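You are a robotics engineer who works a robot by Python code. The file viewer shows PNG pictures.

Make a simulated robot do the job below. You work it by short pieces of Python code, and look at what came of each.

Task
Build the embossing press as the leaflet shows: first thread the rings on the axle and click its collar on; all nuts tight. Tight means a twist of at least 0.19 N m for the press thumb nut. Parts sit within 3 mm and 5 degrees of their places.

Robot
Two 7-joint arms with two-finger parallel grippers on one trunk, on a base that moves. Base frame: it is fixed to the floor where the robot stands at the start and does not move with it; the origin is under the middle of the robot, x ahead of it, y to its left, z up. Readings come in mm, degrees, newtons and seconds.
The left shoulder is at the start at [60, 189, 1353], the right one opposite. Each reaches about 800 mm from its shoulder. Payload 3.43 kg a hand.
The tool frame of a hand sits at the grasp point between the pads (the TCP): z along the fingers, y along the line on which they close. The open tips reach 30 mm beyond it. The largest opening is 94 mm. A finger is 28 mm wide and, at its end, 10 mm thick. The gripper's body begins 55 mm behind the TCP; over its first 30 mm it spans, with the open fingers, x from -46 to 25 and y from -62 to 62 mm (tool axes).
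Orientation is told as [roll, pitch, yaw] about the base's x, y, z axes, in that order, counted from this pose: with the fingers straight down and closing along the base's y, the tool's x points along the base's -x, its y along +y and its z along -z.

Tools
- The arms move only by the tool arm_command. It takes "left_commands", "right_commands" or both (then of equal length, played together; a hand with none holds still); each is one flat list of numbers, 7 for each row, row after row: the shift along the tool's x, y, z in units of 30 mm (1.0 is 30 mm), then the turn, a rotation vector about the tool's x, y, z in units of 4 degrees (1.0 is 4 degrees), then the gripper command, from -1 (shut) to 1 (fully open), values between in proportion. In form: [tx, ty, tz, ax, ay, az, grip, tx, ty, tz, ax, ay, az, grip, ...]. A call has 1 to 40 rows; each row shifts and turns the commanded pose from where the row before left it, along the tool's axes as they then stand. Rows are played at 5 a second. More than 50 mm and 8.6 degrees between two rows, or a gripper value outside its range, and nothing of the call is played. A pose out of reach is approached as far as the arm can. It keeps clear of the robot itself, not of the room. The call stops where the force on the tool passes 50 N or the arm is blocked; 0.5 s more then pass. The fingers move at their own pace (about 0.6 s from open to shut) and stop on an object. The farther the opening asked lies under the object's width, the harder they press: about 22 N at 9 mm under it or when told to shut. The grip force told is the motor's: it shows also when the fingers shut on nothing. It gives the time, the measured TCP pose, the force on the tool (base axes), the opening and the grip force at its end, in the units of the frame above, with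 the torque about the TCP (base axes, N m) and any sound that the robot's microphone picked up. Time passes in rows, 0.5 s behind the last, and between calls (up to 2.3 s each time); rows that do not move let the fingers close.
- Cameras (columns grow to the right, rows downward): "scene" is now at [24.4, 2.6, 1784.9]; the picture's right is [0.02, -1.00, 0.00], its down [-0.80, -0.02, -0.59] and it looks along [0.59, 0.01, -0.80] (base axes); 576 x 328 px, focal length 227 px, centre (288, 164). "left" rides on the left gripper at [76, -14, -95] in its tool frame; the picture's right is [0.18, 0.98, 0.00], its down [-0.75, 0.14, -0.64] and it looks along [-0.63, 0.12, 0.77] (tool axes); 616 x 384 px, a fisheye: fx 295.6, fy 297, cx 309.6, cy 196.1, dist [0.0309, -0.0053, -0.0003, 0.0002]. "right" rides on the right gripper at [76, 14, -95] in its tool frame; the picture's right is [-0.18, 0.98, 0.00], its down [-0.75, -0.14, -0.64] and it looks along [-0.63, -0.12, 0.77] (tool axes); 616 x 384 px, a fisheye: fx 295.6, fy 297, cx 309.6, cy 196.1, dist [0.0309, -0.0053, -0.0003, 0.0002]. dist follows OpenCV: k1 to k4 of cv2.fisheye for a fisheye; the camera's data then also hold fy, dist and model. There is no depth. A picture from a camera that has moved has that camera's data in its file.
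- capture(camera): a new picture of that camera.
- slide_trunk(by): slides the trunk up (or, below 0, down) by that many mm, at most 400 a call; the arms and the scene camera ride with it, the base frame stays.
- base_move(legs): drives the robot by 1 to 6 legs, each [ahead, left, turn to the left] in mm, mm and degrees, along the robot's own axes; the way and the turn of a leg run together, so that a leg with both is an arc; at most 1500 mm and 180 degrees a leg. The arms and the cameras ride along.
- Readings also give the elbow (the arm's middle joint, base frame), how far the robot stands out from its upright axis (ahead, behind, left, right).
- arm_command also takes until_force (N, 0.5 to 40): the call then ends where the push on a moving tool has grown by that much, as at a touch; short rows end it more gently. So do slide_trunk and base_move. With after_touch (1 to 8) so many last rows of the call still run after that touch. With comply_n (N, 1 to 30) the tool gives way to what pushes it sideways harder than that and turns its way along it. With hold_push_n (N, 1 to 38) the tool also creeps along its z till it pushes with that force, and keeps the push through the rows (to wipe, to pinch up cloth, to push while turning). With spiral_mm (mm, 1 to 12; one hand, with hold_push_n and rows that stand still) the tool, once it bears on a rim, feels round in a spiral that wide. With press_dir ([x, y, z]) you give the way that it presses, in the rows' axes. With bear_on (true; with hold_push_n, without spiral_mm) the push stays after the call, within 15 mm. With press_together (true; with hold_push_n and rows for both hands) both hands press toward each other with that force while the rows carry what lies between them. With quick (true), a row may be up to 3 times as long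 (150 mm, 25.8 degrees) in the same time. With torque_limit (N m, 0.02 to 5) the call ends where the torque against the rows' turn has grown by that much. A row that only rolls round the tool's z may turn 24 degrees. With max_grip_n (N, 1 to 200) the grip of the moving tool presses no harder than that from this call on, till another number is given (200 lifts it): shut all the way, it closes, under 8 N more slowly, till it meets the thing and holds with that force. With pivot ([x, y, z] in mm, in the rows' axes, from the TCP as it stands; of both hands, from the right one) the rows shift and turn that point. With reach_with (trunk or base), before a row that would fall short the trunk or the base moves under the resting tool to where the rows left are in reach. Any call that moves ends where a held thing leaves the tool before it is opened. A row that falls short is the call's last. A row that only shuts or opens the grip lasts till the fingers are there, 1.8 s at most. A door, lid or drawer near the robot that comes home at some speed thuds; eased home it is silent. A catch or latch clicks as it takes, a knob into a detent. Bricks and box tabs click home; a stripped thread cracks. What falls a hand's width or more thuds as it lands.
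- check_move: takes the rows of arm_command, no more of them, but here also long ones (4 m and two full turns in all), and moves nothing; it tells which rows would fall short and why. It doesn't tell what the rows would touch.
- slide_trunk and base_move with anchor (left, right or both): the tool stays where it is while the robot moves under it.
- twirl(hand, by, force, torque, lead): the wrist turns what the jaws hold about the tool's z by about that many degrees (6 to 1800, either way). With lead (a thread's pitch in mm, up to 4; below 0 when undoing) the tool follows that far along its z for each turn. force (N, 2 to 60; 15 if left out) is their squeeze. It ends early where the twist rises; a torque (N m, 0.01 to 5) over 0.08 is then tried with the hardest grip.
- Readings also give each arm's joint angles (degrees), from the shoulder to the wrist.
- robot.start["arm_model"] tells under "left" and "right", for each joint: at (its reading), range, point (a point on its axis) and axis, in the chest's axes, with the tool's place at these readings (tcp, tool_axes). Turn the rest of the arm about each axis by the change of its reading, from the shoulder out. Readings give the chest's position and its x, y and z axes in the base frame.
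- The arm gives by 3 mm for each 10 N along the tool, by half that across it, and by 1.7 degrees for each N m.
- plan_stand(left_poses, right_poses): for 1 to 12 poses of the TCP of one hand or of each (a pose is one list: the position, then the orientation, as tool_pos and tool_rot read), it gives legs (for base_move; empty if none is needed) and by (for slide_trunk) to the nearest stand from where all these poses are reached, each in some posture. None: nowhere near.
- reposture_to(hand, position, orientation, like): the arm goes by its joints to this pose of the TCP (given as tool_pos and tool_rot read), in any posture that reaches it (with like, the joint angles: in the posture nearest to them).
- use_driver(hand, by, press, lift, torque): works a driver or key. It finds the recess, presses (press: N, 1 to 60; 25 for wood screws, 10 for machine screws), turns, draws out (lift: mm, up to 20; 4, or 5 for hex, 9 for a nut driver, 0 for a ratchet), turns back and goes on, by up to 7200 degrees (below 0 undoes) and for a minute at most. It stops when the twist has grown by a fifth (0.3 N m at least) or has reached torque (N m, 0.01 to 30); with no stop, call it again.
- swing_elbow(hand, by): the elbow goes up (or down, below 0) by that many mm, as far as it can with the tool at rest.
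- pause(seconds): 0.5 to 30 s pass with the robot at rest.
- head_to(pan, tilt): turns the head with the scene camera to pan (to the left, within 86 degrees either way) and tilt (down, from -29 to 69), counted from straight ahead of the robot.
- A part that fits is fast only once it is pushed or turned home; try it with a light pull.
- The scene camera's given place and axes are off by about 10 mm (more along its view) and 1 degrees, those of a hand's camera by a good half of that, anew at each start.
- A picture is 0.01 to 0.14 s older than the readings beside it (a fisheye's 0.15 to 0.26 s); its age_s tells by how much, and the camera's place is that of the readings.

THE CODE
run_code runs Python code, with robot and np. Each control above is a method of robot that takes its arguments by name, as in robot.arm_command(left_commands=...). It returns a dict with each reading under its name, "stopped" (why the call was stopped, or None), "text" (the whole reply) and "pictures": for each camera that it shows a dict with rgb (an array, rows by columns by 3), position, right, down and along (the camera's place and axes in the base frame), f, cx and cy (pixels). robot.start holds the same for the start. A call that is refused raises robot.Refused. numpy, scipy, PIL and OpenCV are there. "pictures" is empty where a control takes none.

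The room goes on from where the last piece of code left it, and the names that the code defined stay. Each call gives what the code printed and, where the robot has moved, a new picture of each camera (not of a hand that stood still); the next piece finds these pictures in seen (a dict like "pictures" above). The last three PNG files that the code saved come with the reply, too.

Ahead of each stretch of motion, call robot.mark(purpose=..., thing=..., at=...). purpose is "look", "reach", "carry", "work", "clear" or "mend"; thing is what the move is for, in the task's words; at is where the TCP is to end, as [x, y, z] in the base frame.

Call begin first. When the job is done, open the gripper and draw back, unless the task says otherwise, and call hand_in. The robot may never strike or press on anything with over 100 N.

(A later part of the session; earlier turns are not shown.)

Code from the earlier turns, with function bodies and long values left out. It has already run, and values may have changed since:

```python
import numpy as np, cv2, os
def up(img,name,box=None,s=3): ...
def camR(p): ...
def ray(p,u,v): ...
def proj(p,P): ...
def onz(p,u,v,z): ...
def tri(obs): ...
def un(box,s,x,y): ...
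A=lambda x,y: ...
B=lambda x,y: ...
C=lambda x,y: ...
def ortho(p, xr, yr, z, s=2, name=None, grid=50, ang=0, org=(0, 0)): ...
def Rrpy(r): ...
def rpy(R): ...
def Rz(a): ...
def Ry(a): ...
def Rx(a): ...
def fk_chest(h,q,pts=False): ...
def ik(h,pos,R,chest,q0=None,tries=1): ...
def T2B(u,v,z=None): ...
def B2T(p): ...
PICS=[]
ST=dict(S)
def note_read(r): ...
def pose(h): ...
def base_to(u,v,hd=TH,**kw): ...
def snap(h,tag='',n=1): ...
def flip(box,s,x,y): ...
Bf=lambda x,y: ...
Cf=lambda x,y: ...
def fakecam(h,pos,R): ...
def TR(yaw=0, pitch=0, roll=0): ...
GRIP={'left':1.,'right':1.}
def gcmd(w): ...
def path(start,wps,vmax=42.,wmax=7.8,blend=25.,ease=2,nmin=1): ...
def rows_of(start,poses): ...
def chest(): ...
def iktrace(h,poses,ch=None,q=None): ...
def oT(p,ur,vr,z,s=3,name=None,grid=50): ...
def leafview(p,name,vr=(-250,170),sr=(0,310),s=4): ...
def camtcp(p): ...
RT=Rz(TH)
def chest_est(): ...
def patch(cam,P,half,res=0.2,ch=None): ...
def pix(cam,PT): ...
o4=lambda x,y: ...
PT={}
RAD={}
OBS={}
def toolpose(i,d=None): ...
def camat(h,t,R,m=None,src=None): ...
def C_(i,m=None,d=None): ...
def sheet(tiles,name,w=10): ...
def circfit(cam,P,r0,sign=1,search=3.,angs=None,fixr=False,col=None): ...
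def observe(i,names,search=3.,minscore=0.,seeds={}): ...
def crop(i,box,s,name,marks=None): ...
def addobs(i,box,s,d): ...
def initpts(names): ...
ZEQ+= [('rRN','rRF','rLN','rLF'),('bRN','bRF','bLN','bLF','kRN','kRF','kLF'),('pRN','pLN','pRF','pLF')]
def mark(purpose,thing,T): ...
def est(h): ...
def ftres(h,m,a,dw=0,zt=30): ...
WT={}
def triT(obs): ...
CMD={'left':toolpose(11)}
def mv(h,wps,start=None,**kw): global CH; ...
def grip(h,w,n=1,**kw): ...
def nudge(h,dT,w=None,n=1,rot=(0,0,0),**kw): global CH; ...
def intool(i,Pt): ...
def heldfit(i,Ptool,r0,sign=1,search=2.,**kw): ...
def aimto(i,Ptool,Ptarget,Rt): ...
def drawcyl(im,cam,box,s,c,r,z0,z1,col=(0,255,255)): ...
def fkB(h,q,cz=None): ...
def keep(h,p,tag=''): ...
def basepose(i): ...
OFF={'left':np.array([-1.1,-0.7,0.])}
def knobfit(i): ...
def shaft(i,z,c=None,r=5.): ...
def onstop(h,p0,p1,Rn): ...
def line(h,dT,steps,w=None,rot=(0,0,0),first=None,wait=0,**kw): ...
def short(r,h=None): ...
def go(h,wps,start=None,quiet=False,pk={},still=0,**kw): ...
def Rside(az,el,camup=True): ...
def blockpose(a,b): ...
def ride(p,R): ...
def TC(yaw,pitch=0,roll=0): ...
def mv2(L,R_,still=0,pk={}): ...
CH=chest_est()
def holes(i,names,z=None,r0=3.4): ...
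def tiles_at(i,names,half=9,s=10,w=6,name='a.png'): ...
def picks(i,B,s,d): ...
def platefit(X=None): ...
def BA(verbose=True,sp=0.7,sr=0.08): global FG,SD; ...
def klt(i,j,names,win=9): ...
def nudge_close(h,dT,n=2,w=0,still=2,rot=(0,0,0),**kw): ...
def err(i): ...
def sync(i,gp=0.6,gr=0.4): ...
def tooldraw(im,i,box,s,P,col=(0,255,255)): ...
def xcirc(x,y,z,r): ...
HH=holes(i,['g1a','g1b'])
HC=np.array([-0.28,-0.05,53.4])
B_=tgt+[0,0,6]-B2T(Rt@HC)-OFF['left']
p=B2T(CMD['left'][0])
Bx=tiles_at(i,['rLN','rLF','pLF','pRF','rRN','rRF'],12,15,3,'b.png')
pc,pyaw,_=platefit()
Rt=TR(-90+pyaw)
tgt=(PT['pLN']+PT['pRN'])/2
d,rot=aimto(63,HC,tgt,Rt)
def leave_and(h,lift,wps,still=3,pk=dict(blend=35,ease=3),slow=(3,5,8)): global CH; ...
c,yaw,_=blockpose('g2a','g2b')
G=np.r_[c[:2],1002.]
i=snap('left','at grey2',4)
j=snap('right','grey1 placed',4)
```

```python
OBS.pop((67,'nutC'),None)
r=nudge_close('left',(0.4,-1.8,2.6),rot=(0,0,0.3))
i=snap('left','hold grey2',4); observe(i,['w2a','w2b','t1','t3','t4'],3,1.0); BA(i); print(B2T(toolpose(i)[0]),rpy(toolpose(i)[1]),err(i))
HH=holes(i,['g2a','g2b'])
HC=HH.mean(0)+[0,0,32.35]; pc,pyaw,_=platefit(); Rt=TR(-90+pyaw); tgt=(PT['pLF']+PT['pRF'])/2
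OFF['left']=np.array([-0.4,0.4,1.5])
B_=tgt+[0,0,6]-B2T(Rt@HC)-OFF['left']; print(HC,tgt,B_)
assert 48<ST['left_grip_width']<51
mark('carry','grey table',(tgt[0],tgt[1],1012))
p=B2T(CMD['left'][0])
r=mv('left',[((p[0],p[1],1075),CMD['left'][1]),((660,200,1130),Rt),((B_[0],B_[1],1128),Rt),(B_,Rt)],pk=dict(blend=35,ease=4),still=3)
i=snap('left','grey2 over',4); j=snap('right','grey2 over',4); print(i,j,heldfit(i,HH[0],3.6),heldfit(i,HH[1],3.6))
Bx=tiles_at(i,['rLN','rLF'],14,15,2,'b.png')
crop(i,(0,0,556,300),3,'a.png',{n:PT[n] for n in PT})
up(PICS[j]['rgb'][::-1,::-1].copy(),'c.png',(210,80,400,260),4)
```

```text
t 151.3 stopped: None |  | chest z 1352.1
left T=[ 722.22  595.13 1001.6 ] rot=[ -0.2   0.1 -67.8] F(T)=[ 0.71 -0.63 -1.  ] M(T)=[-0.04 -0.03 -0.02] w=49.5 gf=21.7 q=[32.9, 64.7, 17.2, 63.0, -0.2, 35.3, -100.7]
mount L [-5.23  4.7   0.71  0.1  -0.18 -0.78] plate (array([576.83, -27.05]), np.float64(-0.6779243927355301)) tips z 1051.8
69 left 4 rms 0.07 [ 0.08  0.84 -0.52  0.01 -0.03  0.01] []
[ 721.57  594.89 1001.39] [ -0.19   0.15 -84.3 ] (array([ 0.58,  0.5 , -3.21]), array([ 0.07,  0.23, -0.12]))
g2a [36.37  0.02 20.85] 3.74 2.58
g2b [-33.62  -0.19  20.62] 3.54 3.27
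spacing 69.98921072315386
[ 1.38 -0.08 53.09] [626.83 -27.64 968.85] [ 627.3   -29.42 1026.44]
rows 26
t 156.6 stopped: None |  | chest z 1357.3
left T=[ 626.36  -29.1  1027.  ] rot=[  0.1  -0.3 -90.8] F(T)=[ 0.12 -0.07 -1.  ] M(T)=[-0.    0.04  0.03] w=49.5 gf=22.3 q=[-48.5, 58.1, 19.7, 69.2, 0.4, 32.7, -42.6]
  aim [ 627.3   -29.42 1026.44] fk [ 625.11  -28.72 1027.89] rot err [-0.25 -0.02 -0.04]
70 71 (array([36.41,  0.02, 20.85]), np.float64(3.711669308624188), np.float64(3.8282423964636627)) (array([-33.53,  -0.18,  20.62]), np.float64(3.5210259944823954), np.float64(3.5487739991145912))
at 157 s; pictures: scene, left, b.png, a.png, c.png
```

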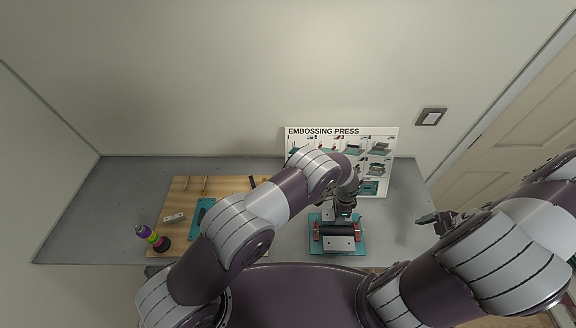

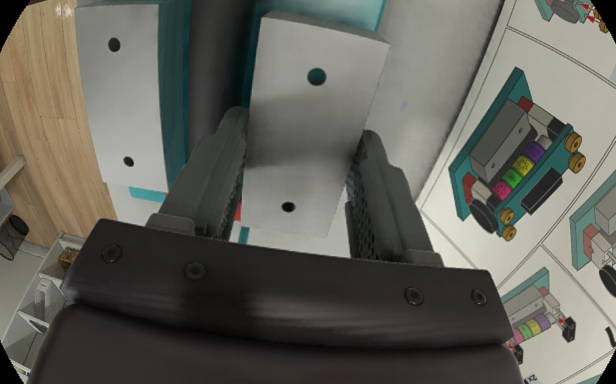

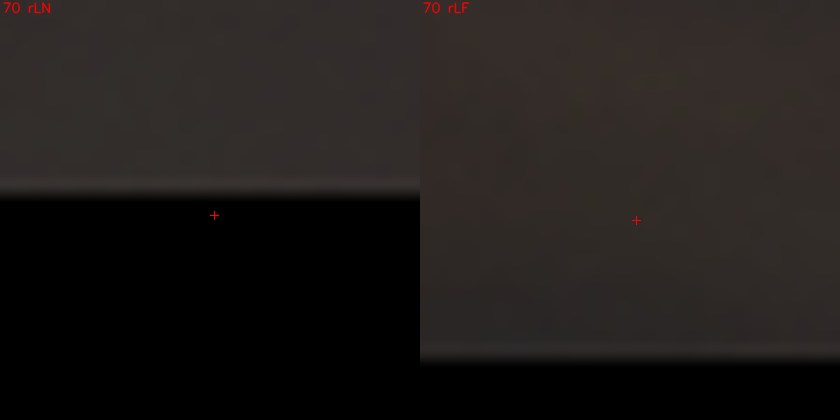

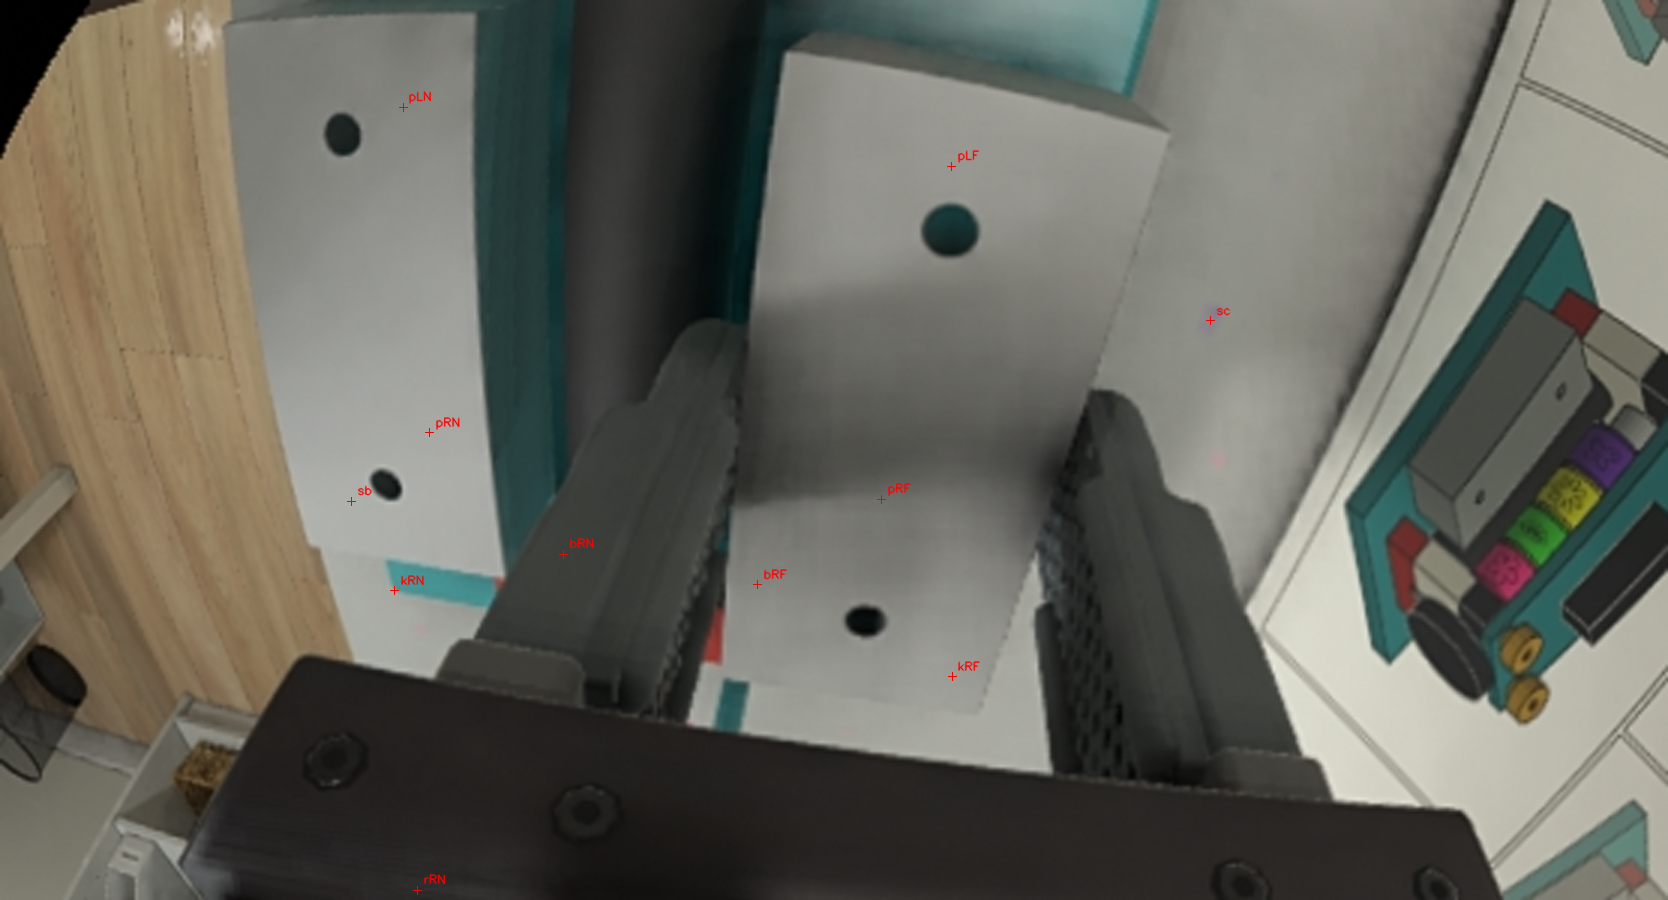

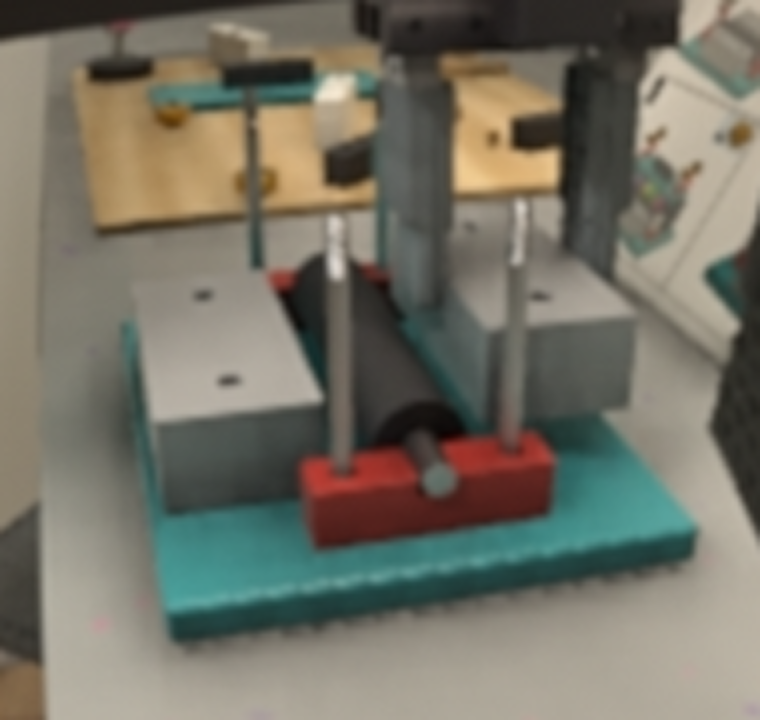

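```python
# leaflet plane from matched features
def lpatch(cam,P,half,res=0.25):
    g=np.arange(-half,half+1e-6,res); Sg,V=np.meshgrid(-g,-g,indexing='ij')
    W=(P+Sg[...,None]*LE1+V[...,None]*LE2)@RT.T; uv=proj(cam,W).astype(np.float32)
    ok=(uv[...,0].min()>1)&(uv[...,0].max()<614)&(uv[...,1].min()>1)&(uv[...,1].max()<382)
    return cv2.remap(cam['rgb'],uv[...,0],uv[...,1],cv2.INTER_CUBIC),ok
LE1=np.array([.46,0,.888]); LE2=np.array([0,1.,0]); LP0=np.array([727.,0,940.])
def onleaf(cam,uv):
    o,d=ray(cam,*uv); o,d=B2T(o),B2T(d); n=np.cross(LE1,LE2); return o+d*np.dot(LP0-o,n)/np.dot(d,n)
# a few hand picks to seed the plane
A1=triT([(70,un((0,0),3,1347,503)),(56,un((60,0),3,1318,577)),(63,un((60,0),3,1418,573))]); A2=triT([(70,un((0,0),3,1388,662)),(56,un((60,0),3,1350,722)),(63,un((60,0),3,1445,699))]); A3=triT([(70,un((0,0),3,1527,697)),(63,un((60,0),3,1556,728))]); A4=triT([(70,un((0,0),3,1548,202)),(63,un((60,0),3,1602,351))])
print(A1,A2,A3,A4,sep='\n')
```

```text
(array([737.14, -50.93, 955.26]), [array([-0. ,  0.3]), array([-0.,  0.]), array([ 0.1, -0.2])])
(array([751.7 , -75.34, 982.19]), [array([-0. , -0.4]), array([0.1, 0.1]), array([-0.1,  0.2])])
(array([ 769.42,  -57.41, 1008.81]), [array([ 0., -0.]), array([-0.,  0.])])
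(array([743.88,  33.69, 964.84]), [array([-0. ,  0.1]), array([ 0. , -0.1])])
at 157 s; pictures: none, as the robot has not moved
```

```python
Q=np.array([A1[0],A2[0],A3[0],A4[0]]); cf=np.linalg.lstsq(np.c_[Q[:,1],Q[:,2]-940,np.ones(4)],Q[:,0],rcond=None)[0]; print(cf)
LP0=np.array([cf[2],0,940.]); LE2=np.array([cf[0],1,0]); LE2/=np.linalg.norm(LE2); LE1=np.array([cf[1],0,1]); LE1/=np.linalg.norm(LE1)
LREF={}
def leaf_new(i,mask,nmax=14):
    g=cv2.cvtColor(PICS[i]['rgb'],cv2.COLOR_RGB2GRAY); pts=cv2.goodFeaturesToTrack(g,nmax,0.05,14,mask=mask,blockSize=7)
    for uv in pts[:,0].astype(float):
        P=onleaf(C_(i),uv); n='L%d'%len(LREF); pt,ok=lpatch(C_(i),P,6)
        if not ok: continue
        PT[n]=P; LREF[n]=pt.astype(np.float32); OBS[(i,n)]=uv; WT[n]=0.8
def leaf_obs(j,search=5,thr=0.9):
    cam=C_(j); k=0; res=.25
    for n,a in LREF.items():
        if (j,n) in OBS: continue
        o=B2T(cam['position']); v=PT[n]-o; dist=np.linalg.norm(v); inc=abs(np.dot(v/dist,np.cross(LE1,LE2)))
        if inc<0.35: continue
        b,ok=lpatch(cam,PT[n],6+search)
        if not ok: continue
        sig=np.sqrt(max((0.55*dist/296/np.sqrt(inc)*(1.8 if PICS[j]['cam']=='right' else 1))**2-0.3**2,0.01))/res
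        m=cv2.matchTemplate(b.astype(np.float32),cv2.GaussianBlur(a,(0,0),sig),cv2.TM_CCOEFF_NORMED); y,x=np.unravel_index(m.argmax(),m.shape)
        if m.max()<thr or min(x,y)==0 or max(x,y)==m.shape[0]-1: continue
        sub=lambda l,c,r:0.5*(l-r)/(l-2*c+r); c0=search/res
        xx=x+sub(*m[y,x-1:x+2])-c0; yy=y+sub(*m[y-1:y+2,x])-c0
        OBS[(j,n)]=pix(cam,PT[n]-yy*res*LE1-xx*res*LE2); k+=1
    return k
mask=np.zeros((384,616),np.uint8); cv2.fillPoly(mask,[np.array([(440,200),(505,40),(600,110),(600,250),(500,255)])],255)
leaf_new(70,mask,16)
mask=np.zeros((384,616),np.uint8); cv2.fillPoly(mask,[np.array([(50,182),(125,192),(125,222),(95,216),(60,245),(48,240)])],255)
leaf_new(41,mask,8)
print(len(LREF),[(j,leaf_obs(j)) for j in (40,41,43,44,45,49,50,56,58,63,65,70,38,57)])
for n,P in (('gLN',PT['pLN']),('gRN',PT['pRN'])): PT[n]=np.r_[P[:2],988.]; RAD[n]=3.6
T_=observe(70,['gLN','gRN'],3); ZEQ.append(('gLN','gRN'))
BA(56); print(PT['gLN'],PT['gRN'],PT['pLN'],PT['pRN'])
print([circfit(C_(70),np.r_[PT[n][:2],988.],3.6)[0] for n in ('pLN','pRN')],shaft(70,1000,PT['rRF'],3.),PT['rRF'])
print(B2T(toolpose(70)[0]),rpy(toolpose(70)[1]),err(70)); print(intool(70,PT['pLF']),intool(70,PT['pRF']),HH)
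```

```text
[  0.02   0.61 728.32]
24 [(40, 19), (41, 2), (43, 9), (44, 6), (45, 5), (49, 3), (50, 2), (56, 12), (58, 6), (63, 9), (65, 6), (70, 0), (38, 8), (57, 10)]
mount L [-5.21  4.71  0.72  0.1  -0.19 -0.77] plate (array([576.81, -27.06]), np.float64(-0.6872033118174579)) tips z 1051.9
56 left 16 rms 0.10 [-0.05 -0.06 -0.36 -0.01 -0.01 -0.02] []
57 right 12 rms 0.55 [ 0.37 -0.08 -0.13  0.03  0.01  0.01] [('rRF', 0.8), ('L10', 1.6)]
58 left 8 rms 0.09 [ 0.36 -0.39 -0.58  0.01 -0.01 -0.09] []
60 left 4 rms 0.12 [ 0.16  0.21 -0.27  0.01  0.02 -0.  ] []
62 left 3 rms 0.09 [-0.51  0.39 -0.53  0.01  0.04  0.  ] []
63 left 13 rms 0.12 [-0.08  0.04 -0.71 -0.03 -0.01 -0.05] []
65 left 8 rms 0.11 [ 0.06 -0.23  0.42 -0.01 -0.02 -0.03] []
67 left 5 rms 0.11 [ 0.32  0.9  -0.41  0.01  0.02  0.01] []
69 left 4 rms 0.07 [ 0.08  0.83 -0.51  0.01 -0.03  0.01] []
70 left 18 rms 0.11 [ 0.32 -0.35 -0.48 -0.02  0.01  0.01] []
[527.31   7.98 988.36] [526.22 -62.03 988.36] [527.25   8.5  968.86] [526.39 -61.44 968.88]
[array([527.05,   7.9 , 988.  ]), array([525.99, -62.3 , 988.  ])] (array([ 601.38, -102.42, 1000.  ]), np.float64(5.5846970755664875)) [ 600.88 -102.37 1051.55]
[ 626.17  -29.57 1026.26] [   0.06   -0.29 -107.22] (array([-1.13, -0.15, -0.17]), array([-0.3 , -0.05, -0.05]))
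[37.19  0.53 57.2 ] [-32.77   0.59  57.54] [[ 36.37   0.02  20.85]
 [-33.62  -0.19  20.62]]
at 157 s; pictures: none, as the robot has not moved
```

```python
def carryR(ig,dirtool,dirdeg):
    """orientation that keeps the part as level as it lay at the grasp (picture ig) and turns its tool-frame direction dirtool to dirdeg"""
    Rg=toolpose(ig)[1]; w=B2T(Rg@dirtool); return Rz(dirdeg-np.degrees(np.arctan2(w[1],w[0])))@Rg
def under(ig,P,depth): return P+toolpose(ig)[1].T@np.array([0,0,-depth])
pc,pyaw,_=platefit(); Rt=carryR(69,HH[0]-HH[1],90+pyaw); HC=under(69,HH.mean(0),32.35); tgt=(PT['pLF']+PT['pRF'])/2
d,rot=aimto(70,HC,tgt,Rt); print(HC,d,rot)
OFF['left']=err(70)[0]
r=line('left',(0,0,d[2]-11.3),[.7,1,1.3,1.5,2,2,2,2,2,1.5],first=(d[0]*0.75,d[1]*0.75,0),rot=rot*0.6,until_force=5)
i=snap('left','grey2 down',4); j=snap('right','grey2 down',4); print(leaf_obs(i)); observe(i,['gLN','gRN'],3); BA(i)
print(B2T(toolpose(i)[0]),err(i),intool(i,PT['pLF']),intool(i,PT['pRF']),heldfit(i,HH[0],3.6),heldfit(i,HH[1],3.6))
up(PICS[j]['rgb'][::-1,::-1].copy(),'c.png',(210,100,400,260),5)
```

```text
[ 1.29  0.02 53.08] [ 0.78  0.47 -4.3 ] [0.45 0.24 0.21]
t 158.9 stopped: None |  | chest z 1357.3
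left T=[ 627.94  -28.11 1009.  ] rot=[  0.    0.2 -90.6] F(T)=[ 0.66 -1.16 -0.7 ] M(T)=[-0.04  0.06  0.03] w=49.5 gf=22.0 q=[-48.4, 61.2, 19.4, 66.9, -0.1, 32.5, -42.2]
  aim [ 627.88  -29.07 1010.84] cmd [ 627.88  -29.07 1010.84] fk [ 627.26  -28.42 1011.  ] rot err [-0.12 -0.17 -0.09]
15
mount L [-5.22  4.72  0.74  0.1  -0.19 -0.77] plate (array([576.81, -27.04]), np.float64(-0.6878003015926356)) tips z 1051.9
72 left 17 rms 0.09 [ 0.09 -0.32  0.02  0.04 -0.   -0.04] []
[ 627.84  -28.96 1009.81] (array([-0.04,  0.11, -1.04]), array([-0.05, -0.13, -0.15])) [36.12 -1.05 41.09] [-33.83  -1.03  40.79] (array([36.42,  0.04, 20.85]), np.float64(3.7022705438711547), np.float64(3.8891520733004024)) (array([-33.51,  -0.16,  20.62]), np.float64(3.5455452001493737), np.float64(3.4907792077749096))
at 159 s; pictures: scene, left, c.png
```

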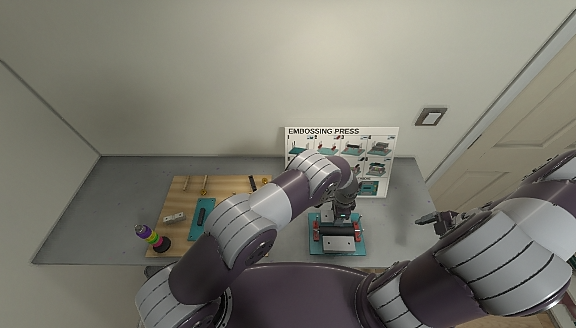

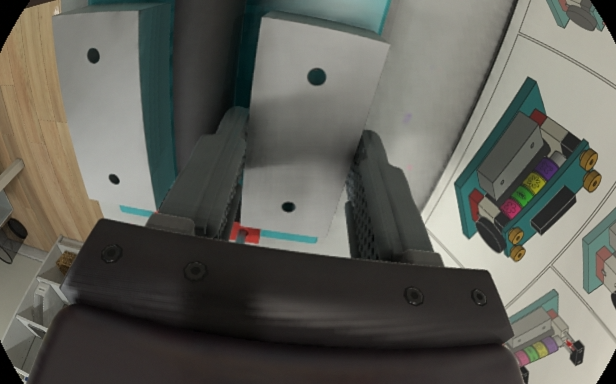

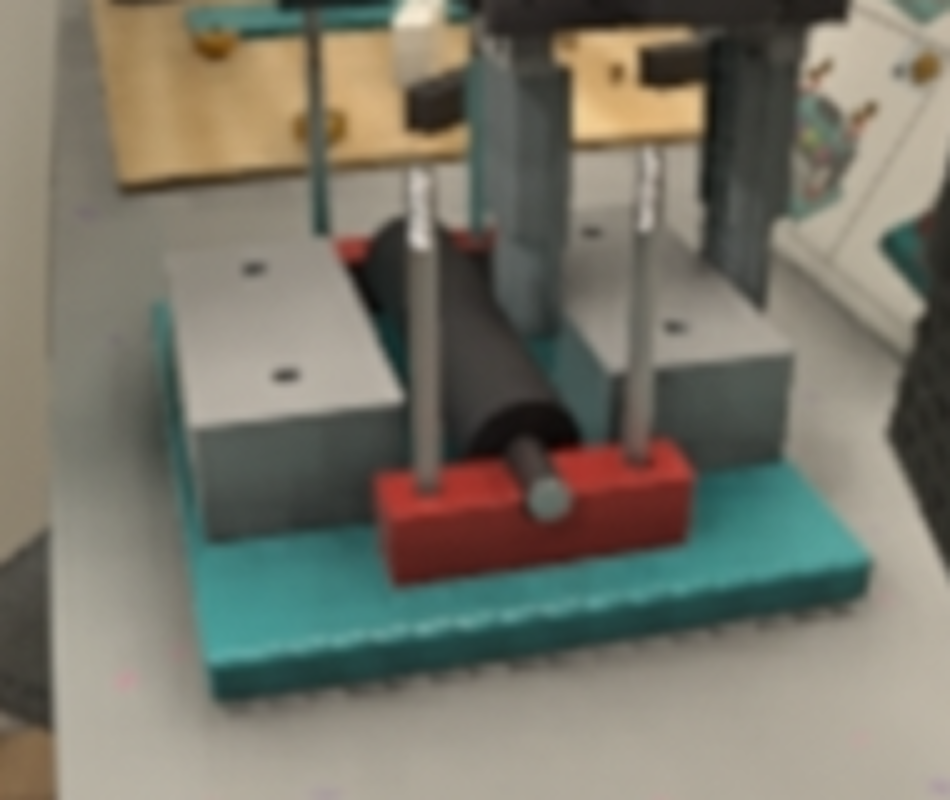

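```python
mark('clear','grey table',(627,-28,1100))
r=grip('left',53.5,2)
c,yaw,_=blockpose('w1a','w1b'); print(c,yaw); OFF['left']=np.array([0,1.0,-2.5]); G=np.r_[c[:2],1000.]-OFF['left']
mark('reach','white block',(c[0],c[1],1000))
r=leave_and('left',1115,[((640,150,1110),TR(-100),33),((G[0],G[1],1065),TR(yaw),33),(G,TR(yaw),33)])
i=snap('left','at white1',4); j=snap('right','grey2 placed',4); print(i,j)
T_=observe(i,['w1a','w1b','c1a','c1b','nutA','nutB','t2','t4'],4,1.2); BA(i); print(B2T(toolpose(i)[0]),err(i),intool(i,PT['w1a']),intool(i,PT['w1b']))
crop(i,(60,0,556,300),2.5,'a.png',{n:PT[n] for n in PT if n[0]!='L'})
up(PICS[j]['rgb'][::-1,::-1].copy(),'b.png',(210,100,400,260),5)
```

```text
t 159.7 stopped: None |  | chest z 1357.3
left T=[ 628.71  -28.93 1008.6 ] rot=[ -0.1   0.3 -90.7] F(T)=[0.48 1.19 1.1 ] M(T)=[ 0.01 -0.01 -0.02] w=53.5 gf=0.1 q=[-48.4, 61.4, 19.4, 66.7, -0.2, 32.7, -42.2]
[656.28 357.43 981.66] -110.73412202485825
rows 22
t 164.2 stopped: None |  | chest z 1357.1
left T=[ 655.94  356.58 1002.2 ] rot=[   0.1   -0.4 -110.9] F(T)=[-0.38 -0.11  0.1 ] M(T)=[ 0.01  0.   -0.01] w=33.0 gf=0.0 q=[5.1, 42.4, 36.8, 92.1, 2.6, 8.7, -118.6]
74 75
mount L [-5.19  4.71  0.71  0.1  -0.19 -0.77] plate (array([576.79, -27.04]), np.float64(-0.6882438574046087)) tips z 1051.9
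74 left 3 rms 0.46 [ 0.26  1.01 -0.25 -0.03  0.    0.06] []
[ 655.27  357.67 1002.14] (array([-1.01,  1.24, -0.36]), array([-0.36,  0.02, -0.07])) [25.09  0.97 20.28] [-24.65   1.    20.6 ]
at 164 s; pictures: scene, left, a.png, b.png
```

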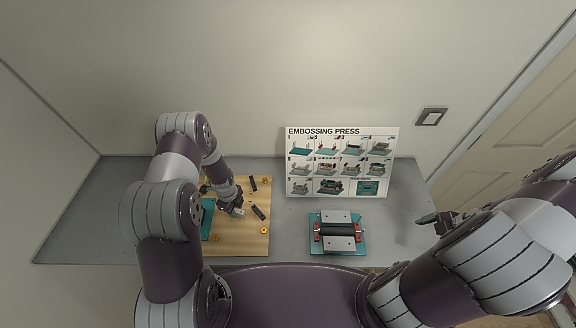

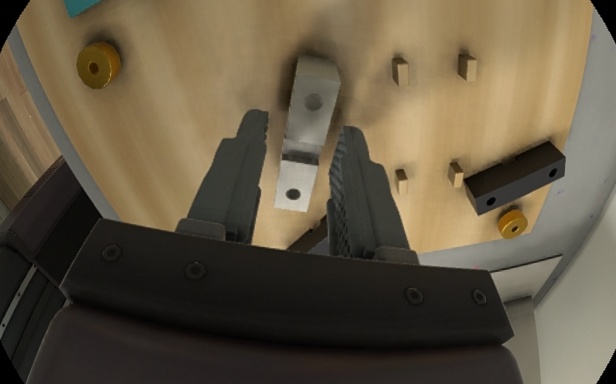

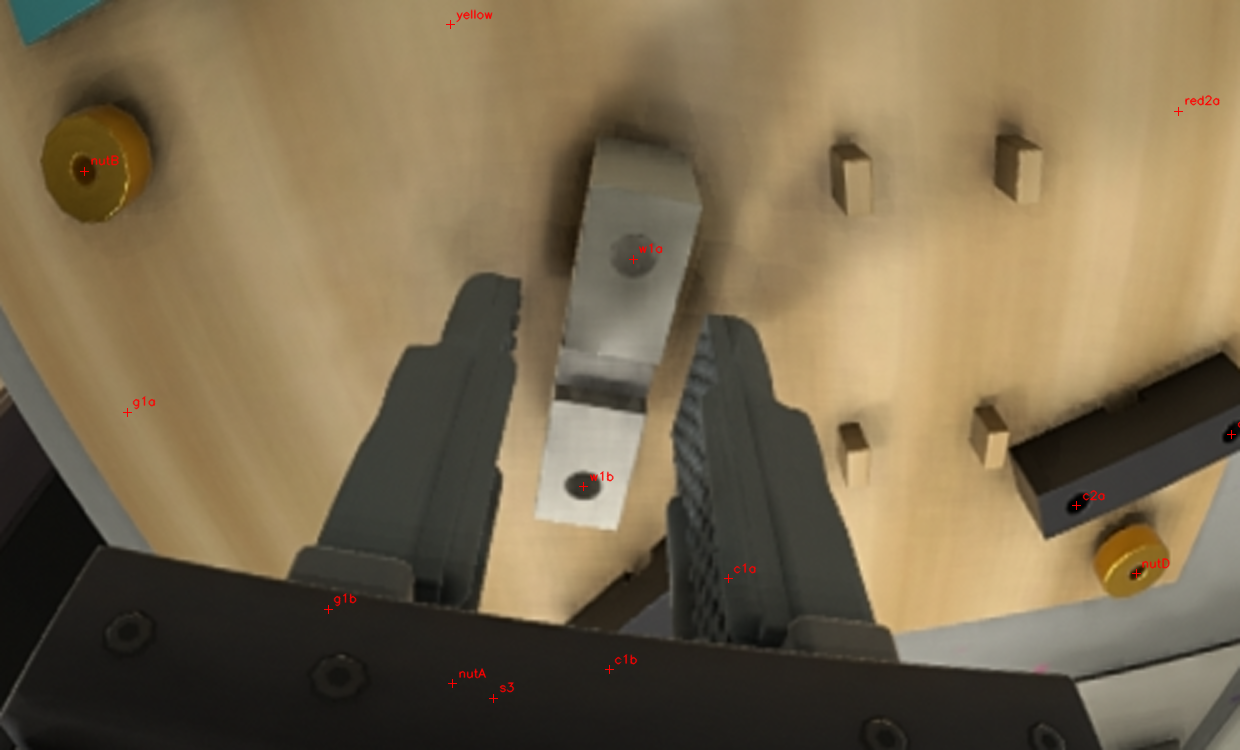

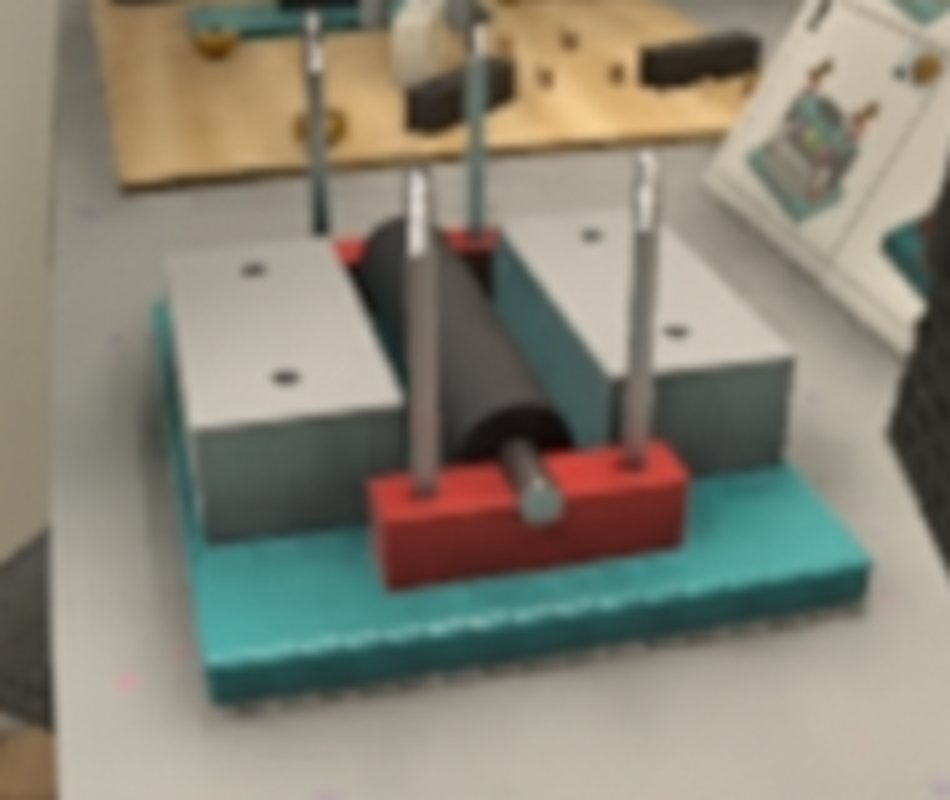

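```python
r=nudge_close('left',(0.7,-0.1,-2.3),n=1)
ig=i=snap('left','hold white1',4); observe(i,['c2a','c2b','nutB','nutD'],3,1.0); BA(i); print(B2T(toolpose(i)[0]),rpy(toolpose(i)[1]),err(i))
HH=holes(i,['w1a','w1b'],r0=3.6)
assert 16<ST['left_grip_width']<19
HC=under(ig,HH.mean(0),33.6); pc,pyaw,_=platefit(); Rt=carryR(ig,HH[1]-HH[0],pyaw); tgt=(PT['rRN']+PT['rRF'])/2
OFF['left']=np.array([-0.5,0.3,0.5])
B_=tgt+[0,0,7]-B2T(Rt@HC)-OFF['left']; print(HC,tgt,B_,rpy(Rt))
mark('carry','white block',(tgt[0],tgt[1],1027.5))
p=B2T(CMD['left'][0])
r=mv('left',[((p[0],p[1],1065),CMD['left'][1]),((610,130,1135),TR(-45)),((B_[0],B_[1],1135),Rt),(B_,Rt)],pk=dict(blend=30,ease=4),still=3)
i=snap('left','white1 over',4); print(i,heldfit(i,HH[0],3.6),heldfit(i,HH[1],3.6))
for n,P in (('gLF',PT['pLF']),('gRF',PT['pRF'])): PT[n]=np.r_[P[:2],988.3]; RAD[n]=3.6
ZEQ[-1]=('gLN','gRN','gLF','gRF'); GL=['gLN','gRN','gLF','gRF']
T_=observe(i,GL,3,1.5); print(leaf_obs(i),klt(49,i,['rLN','rLF'])); BA(i); sheet(T_,'b.png',4)
print(B2T(toolpose(i)[0]),err(i),intool(i,PT['rRN']),intool(i,PT['rRF']),aimto(i,HC,(PT['rRN']+PT['rRF'])/2,Rt))
crop(i,(200,0,616,260),3,'a.png',{n:PT[n] for n in PT if n[0]!='L'});
```

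```text
t 165.3 stopped: None |  | chest z 1357.1
left T=[657.13 358.19 999.1 ] rot=[   0.1   -0.4 -110.9] F(T)=[-0.37 -0.53  0.2 ] M(T)=[-0.01 -0.01 -0.02] w=17.5 gf=21.8 q=[5.1, 43.1, 36.6, 91.5, 2.2, 8.8, -118.2]
mount L [-5.19  4.71  0.72  0.1  -0.19 -0.77] plate (array([576.8 , -27.05]), np.float64(-0.6883396704916541)) tips z 1051.9
76 left 4 rms 0.10 [-0.29  0.09 -0.51  0.    0.01 -0.02] []
[656.59 357.42 999.35] [   0.06   -0.29 -127.39] (array([-0.39,  1.09, -0.85]), array([-0.29,  0.05, -0.16]))
w1a [25.23  0.06 17.51] 3.91 1.46
w1b [-25.02  -0.03  17.79] 3.65 3.96
spacing 50.25162231617942
[ 0.27 -0.02 51.25] [ 575.9  -102.03 1051.57] [ 576.42 -102.37 1109.32] [  0.06  -0.29 -17.09]
rows 23
t 170.0 stopped: None |  | chest z 1356.2
left T=[ 575.59 -102.76 1111.4 ] rot=[ 0.  -0.1 -0.9] F(T)=[-0.1  0.7 -0.2] M(T)=[-0.03 -0.02  0.03] w=17.5 gf=22.1 q=[-58.5, 51.9, 15.9, 66.8, -0.2, 45.2, 57.7]
  aim [ 576.42 -102.37 1109.32] fk [ 574.27 -101.35 1111.67] rot err [-0.04  0.08 -0.3 ]
77 (array([25.14, -0.03, 17.51]), np.float64(3.640095402495387), np.float64(4.216889994432637)) (array([-25.05,   0.09,  17.79]), np.float64(3.6051510967539375), np.float64(4.155493572511234))
4 [('rLN', 0.97), ('rLF', 0.98)]
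mount L [-5.19  4.71  0.71  0.1  -0.19 -0.78] plate (array([576.83, -27.06]), np.float64(-0.6874791597891579)) tips z 1051.9
77 left 9 rms 0.14 [-0.33  0.08 -0.26 -0.02 -0.02  0.05] []
[ 574.44 -102.18 1111.06] (array([-1.98,  0.19,  1.74]), array([-0.05,  0.11, -0.25])) [23.66  0.1  59.4 ] [-26.27   0.19  59.59] (array([ 1.51,  0.09, -8.24]), array([ 0.05, -0.11,  0.25]))
at 170 s; pictures: scene, left, b.png, a.png
```

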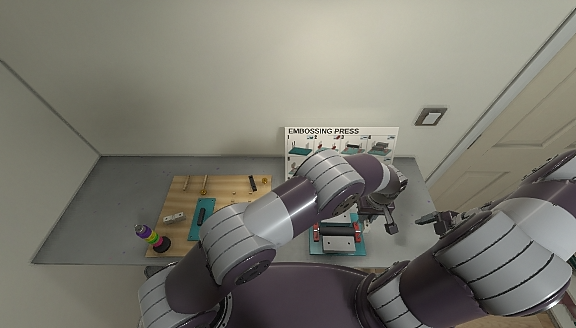

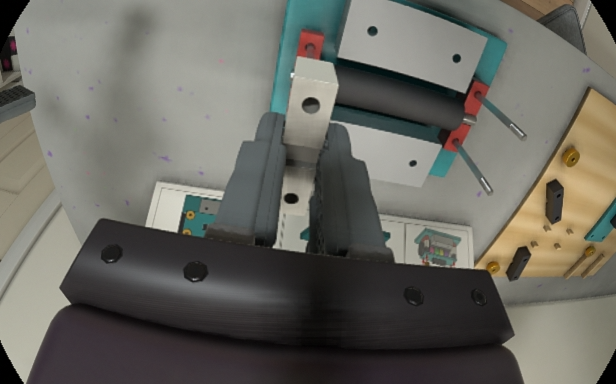

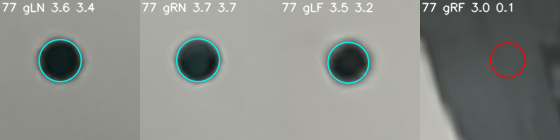

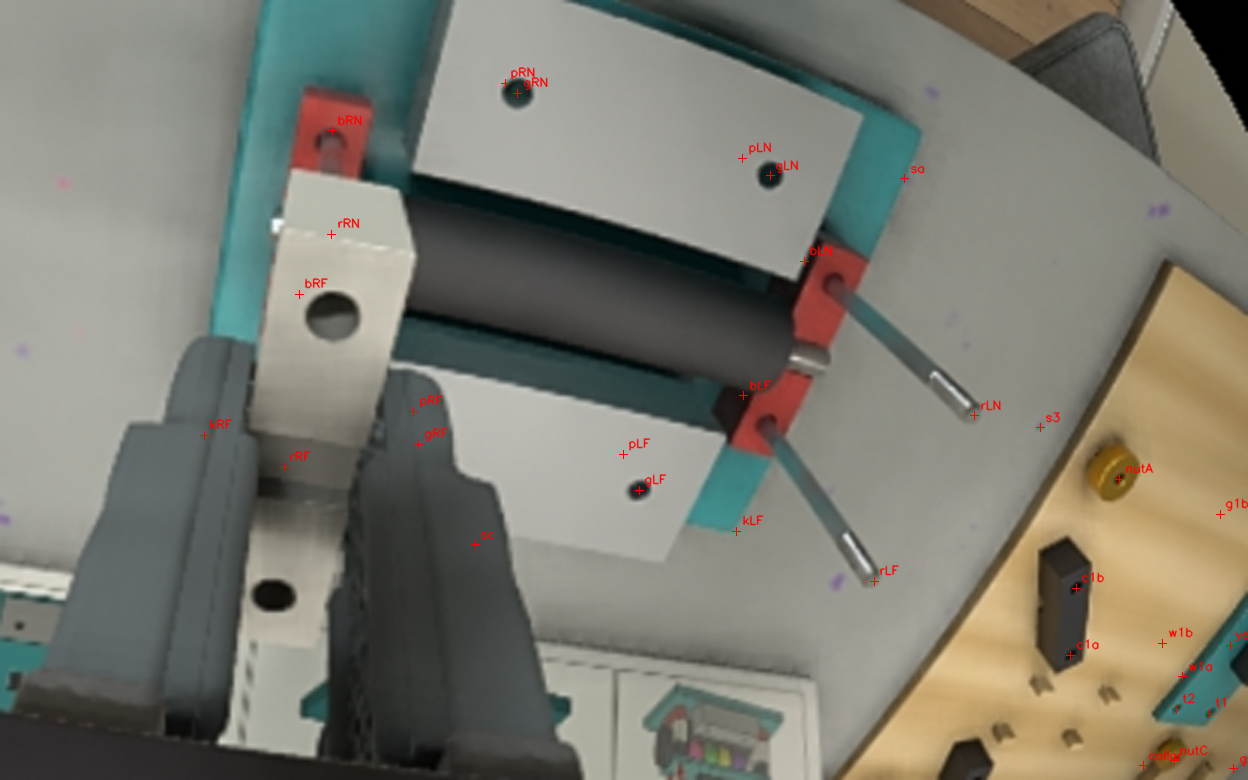

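```python
OFF['left']=np.array([-0.7,0.4,1.5])
r=line('left',(0,0,-86.5),[.6,1,1.4,1.8,2.2,3,4]+[5]*13+[3,2.5,2],first=(0.5,0,0),rot=(0,0,0.15),until_force=6)
i=snap('left','white1 down',4); observe(i,GL,3,1.5); print(leaf_obs(i),klt(77,i,['rLN','rLF'])); BA(i)
print(B2T(toolpose(i)[0]),err(i),intool(i,PT['rRN']),intool(i,PT['rRF']),aimto(i,HC,(PT['rRN']+PT['rRF'])/2,Rt))
crop(i,(200,0,616,260),2.5,'a.png');
```

```text
t 175.3 stopped: stopped in row 23 (left hand): the force on the tool changed by as much as was asked; the commanded pose now lies on the row's line, as far along as the tool got |  | chest z 1356.1
left T=[ 576.46 -102.18 1025.9 ] rot=[ 0.  -0.2 -0.9] F(T)=[-0.43 -0.65  0.1 ] M(T)=[-0.05 -0.08 -0.01] w=17.5 gf=21.4 q=[-58.4, 63.3, 17.1, 60.1, -0.3, 39.2, 57.6]
  aim [ 576.92 -102.37 1022.82] cmd [ 576.92 -102.37 1025.82] fk [ 575.85 -101.79 1027.93] rot err [-0.1  -0.01 -0.54]
0 [('rLN', 'x', 0.45), ('rLF', 'x', 0.37)]
mount L [-5.19  4.7   0.71  0.1  -0.19 -0.78] plate (array([576.83, -27.06]), np.float64(-0.6881398188288803)) tips z 1051.9
78 left 3 rms 0.09 [ 0.01 -0.01  0.15  0.01 -0.    0.04] []
[ 576.13 -102.33 1026.74] (array([-0.78,  0.04,  0.92]), array([-0.03,  0.05, -0.46])) [ 25.06   0.22 -24.95] [-24.87   0.36 -24.71] (array([-0.18,  0.24, 76.08]), array([ 0.03, -0.05,  0.31]))
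at 175 s; pictures: scene, left, a.png
```

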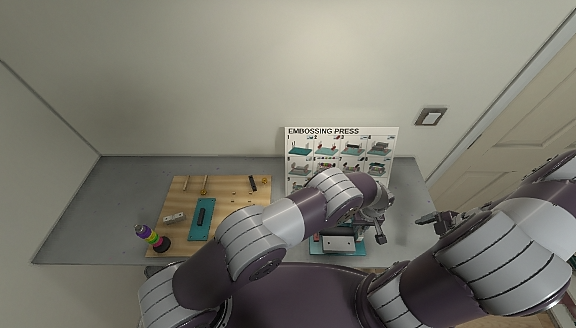

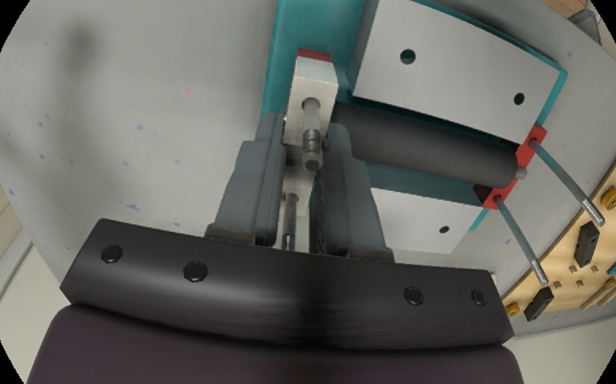

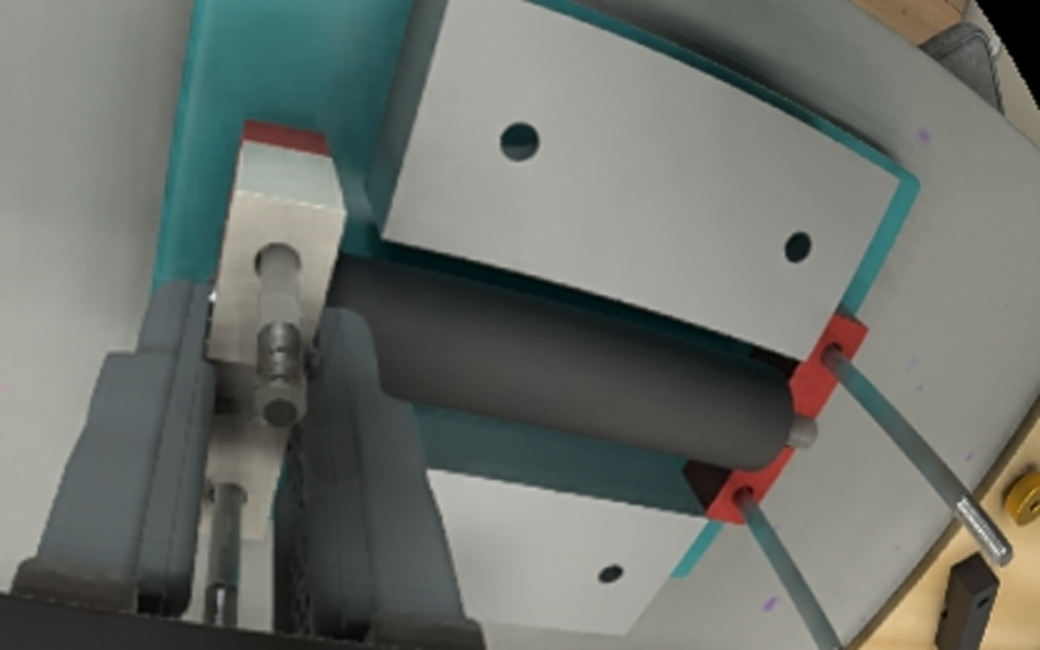

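```python
import inspect
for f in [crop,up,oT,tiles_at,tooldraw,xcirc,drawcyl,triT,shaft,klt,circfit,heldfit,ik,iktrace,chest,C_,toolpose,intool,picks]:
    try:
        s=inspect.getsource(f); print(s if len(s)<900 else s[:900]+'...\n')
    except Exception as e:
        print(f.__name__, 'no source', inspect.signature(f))
j=snap('right','now',4); up(PICS[j]['rgb'][::-1,::-1].copy(),'c.png',(210,100,400,260),5)
k=snap('scene','now',4); up(PICS[k]['rgb'],'s.png',(0,0,576,328),2)
```

```text
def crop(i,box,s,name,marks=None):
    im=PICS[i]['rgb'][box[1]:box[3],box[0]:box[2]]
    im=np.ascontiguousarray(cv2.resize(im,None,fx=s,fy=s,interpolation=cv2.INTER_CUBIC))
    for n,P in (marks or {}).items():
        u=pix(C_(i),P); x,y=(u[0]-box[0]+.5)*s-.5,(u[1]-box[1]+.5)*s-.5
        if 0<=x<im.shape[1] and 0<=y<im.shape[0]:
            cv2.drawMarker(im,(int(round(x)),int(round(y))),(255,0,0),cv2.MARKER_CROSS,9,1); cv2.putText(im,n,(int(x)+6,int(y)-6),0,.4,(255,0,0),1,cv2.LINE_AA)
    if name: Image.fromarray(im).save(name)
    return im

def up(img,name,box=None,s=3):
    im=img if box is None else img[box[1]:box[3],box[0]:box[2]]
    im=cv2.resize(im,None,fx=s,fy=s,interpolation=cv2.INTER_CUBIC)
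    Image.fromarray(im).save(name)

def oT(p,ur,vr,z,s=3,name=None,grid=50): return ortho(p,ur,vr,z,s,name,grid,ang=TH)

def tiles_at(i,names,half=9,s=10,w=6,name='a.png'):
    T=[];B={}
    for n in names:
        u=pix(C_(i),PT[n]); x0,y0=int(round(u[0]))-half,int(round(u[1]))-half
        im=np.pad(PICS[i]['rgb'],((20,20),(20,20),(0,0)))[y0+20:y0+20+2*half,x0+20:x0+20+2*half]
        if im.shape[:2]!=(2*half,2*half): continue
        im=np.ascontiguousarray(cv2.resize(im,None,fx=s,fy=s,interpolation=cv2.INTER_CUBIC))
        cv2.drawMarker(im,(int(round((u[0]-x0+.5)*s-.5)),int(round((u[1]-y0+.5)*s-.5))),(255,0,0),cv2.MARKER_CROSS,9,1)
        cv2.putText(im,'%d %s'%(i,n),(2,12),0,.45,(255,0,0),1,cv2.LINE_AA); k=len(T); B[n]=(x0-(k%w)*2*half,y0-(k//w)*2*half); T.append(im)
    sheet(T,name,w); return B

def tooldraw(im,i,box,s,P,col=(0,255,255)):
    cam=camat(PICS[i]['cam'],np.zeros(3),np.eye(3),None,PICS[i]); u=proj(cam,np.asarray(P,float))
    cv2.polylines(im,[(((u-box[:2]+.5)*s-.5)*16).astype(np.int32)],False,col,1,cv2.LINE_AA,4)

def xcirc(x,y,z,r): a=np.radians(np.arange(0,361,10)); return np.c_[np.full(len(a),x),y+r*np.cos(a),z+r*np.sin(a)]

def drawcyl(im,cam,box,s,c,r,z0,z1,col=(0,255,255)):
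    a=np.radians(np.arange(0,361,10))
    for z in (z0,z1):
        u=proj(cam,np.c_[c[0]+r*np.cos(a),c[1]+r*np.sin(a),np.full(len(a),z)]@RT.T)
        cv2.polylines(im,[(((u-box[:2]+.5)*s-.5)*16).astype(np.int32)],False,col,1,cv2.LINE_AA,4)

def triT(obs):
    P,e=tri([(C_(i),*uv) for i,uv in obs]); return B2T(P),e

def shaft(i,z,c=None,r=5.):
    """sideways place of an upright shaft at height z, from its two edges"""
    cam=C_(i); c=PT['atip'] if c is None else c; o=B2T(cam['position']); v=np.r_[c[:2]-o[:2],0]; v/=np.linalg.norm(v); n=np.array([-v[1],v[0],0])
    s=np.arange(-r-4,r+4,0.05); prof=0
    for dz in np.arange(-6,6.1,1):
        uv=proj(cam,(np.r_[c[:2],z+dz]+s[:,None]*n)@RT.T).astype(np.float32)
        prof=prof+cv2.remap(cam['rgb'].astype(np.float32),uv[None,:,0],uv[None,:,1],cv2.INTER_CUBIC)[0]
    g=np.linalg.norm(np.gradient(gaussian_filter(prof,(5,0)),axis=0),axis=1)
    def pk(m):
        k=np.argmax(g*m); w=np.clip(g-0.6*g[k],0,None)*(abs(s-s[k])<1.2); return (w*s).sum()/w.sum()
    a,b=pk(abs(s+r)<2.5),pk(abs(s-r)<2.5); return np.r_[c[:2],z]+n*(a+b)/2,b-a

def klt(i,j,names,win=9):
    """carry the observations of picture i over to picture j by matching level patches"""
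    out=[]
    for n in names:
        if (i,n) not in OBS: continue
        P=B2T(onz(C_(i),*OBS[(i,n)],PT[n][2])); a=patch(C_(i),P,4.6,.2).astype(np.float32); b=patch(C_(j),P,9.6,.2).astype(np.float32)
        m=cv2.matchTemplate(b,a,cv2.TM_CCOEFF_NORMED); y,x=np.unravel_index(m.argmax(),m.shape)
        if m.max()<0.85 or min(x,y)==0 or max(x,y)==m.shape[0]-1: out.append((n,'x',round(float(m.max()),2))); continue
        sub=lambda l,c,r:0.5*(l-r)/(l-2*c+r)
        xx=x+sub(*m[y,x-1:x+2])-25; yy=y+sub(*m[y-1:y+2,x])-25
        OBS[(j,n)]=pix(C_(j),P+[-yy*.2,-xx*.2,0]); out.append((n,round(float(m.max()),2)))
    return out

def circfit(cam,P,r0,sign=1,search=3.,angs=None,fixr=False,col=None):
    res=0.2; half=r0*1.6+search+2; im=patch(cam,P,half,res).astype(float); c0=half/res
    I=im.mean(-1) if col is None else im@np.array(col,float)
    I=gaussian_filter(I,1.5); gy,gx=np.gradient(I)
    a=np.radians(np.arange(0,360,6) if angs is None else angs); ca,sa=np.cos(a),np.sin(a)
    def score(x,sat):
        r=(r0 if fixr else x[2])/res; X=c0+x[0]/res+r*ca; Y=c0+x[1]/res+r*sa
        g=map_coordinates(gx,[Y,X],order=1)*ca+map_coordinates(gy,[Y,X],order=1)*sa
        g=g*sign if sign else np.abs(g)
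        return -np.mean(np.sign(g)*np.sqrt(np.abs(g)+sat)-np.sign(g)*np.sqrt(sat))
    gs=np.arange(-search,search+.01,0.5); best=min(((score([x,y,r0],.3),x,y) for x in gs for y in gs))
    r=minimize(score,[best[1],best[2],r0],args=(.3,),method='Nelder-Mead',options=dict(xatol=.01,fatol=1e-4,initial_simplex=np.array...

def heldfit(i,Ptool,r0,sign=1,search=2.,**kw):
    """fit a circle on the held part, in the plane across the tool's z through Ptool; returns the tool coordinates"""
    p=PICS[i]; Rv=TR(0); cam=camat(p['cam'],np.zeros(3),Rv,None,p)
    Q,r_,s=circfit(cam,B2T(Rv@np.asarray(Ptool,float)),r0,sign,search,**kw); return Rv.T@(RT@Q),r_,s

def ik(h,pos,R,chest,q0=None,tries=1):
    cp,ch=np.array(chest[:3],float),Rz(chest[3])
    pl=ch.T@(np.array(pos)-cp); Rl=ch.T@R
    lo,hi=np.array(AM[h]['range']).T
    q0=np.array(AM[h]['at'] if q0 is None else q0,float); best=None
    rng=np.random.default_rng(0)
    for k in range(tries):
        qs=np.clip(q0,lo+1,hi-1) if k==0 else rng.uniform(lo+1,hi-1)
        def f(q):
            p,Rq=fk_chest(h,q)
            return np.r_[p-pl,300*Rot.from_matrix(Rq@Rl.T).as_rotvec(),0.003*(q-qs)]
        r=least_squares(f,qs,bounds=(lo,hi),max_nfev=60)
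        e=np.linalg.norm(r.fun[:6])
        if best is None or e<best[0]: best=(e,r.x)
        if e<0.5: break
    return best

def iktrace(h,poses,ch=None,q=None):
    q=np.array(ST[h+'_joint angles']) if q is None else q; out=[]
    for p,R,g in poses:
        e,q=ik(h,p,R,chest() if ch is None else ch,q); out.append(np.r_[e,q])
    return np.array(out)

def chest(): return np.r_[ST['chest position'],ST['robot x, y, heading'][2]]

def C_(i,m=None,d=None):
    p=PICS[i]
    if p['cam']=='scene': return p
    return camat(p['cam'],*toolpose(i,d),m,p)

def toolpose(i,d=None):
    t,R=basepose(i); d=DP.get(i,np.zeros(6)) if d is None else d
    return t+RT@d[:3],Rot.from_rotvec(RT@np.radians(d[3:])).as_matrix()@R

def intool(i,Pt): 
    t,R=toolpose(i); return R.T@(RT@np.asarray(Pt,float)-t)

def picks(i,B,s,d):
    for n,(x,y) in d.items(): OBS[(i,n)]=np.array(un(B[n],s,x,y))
at 175 s; pictures: c.png, s.png
```

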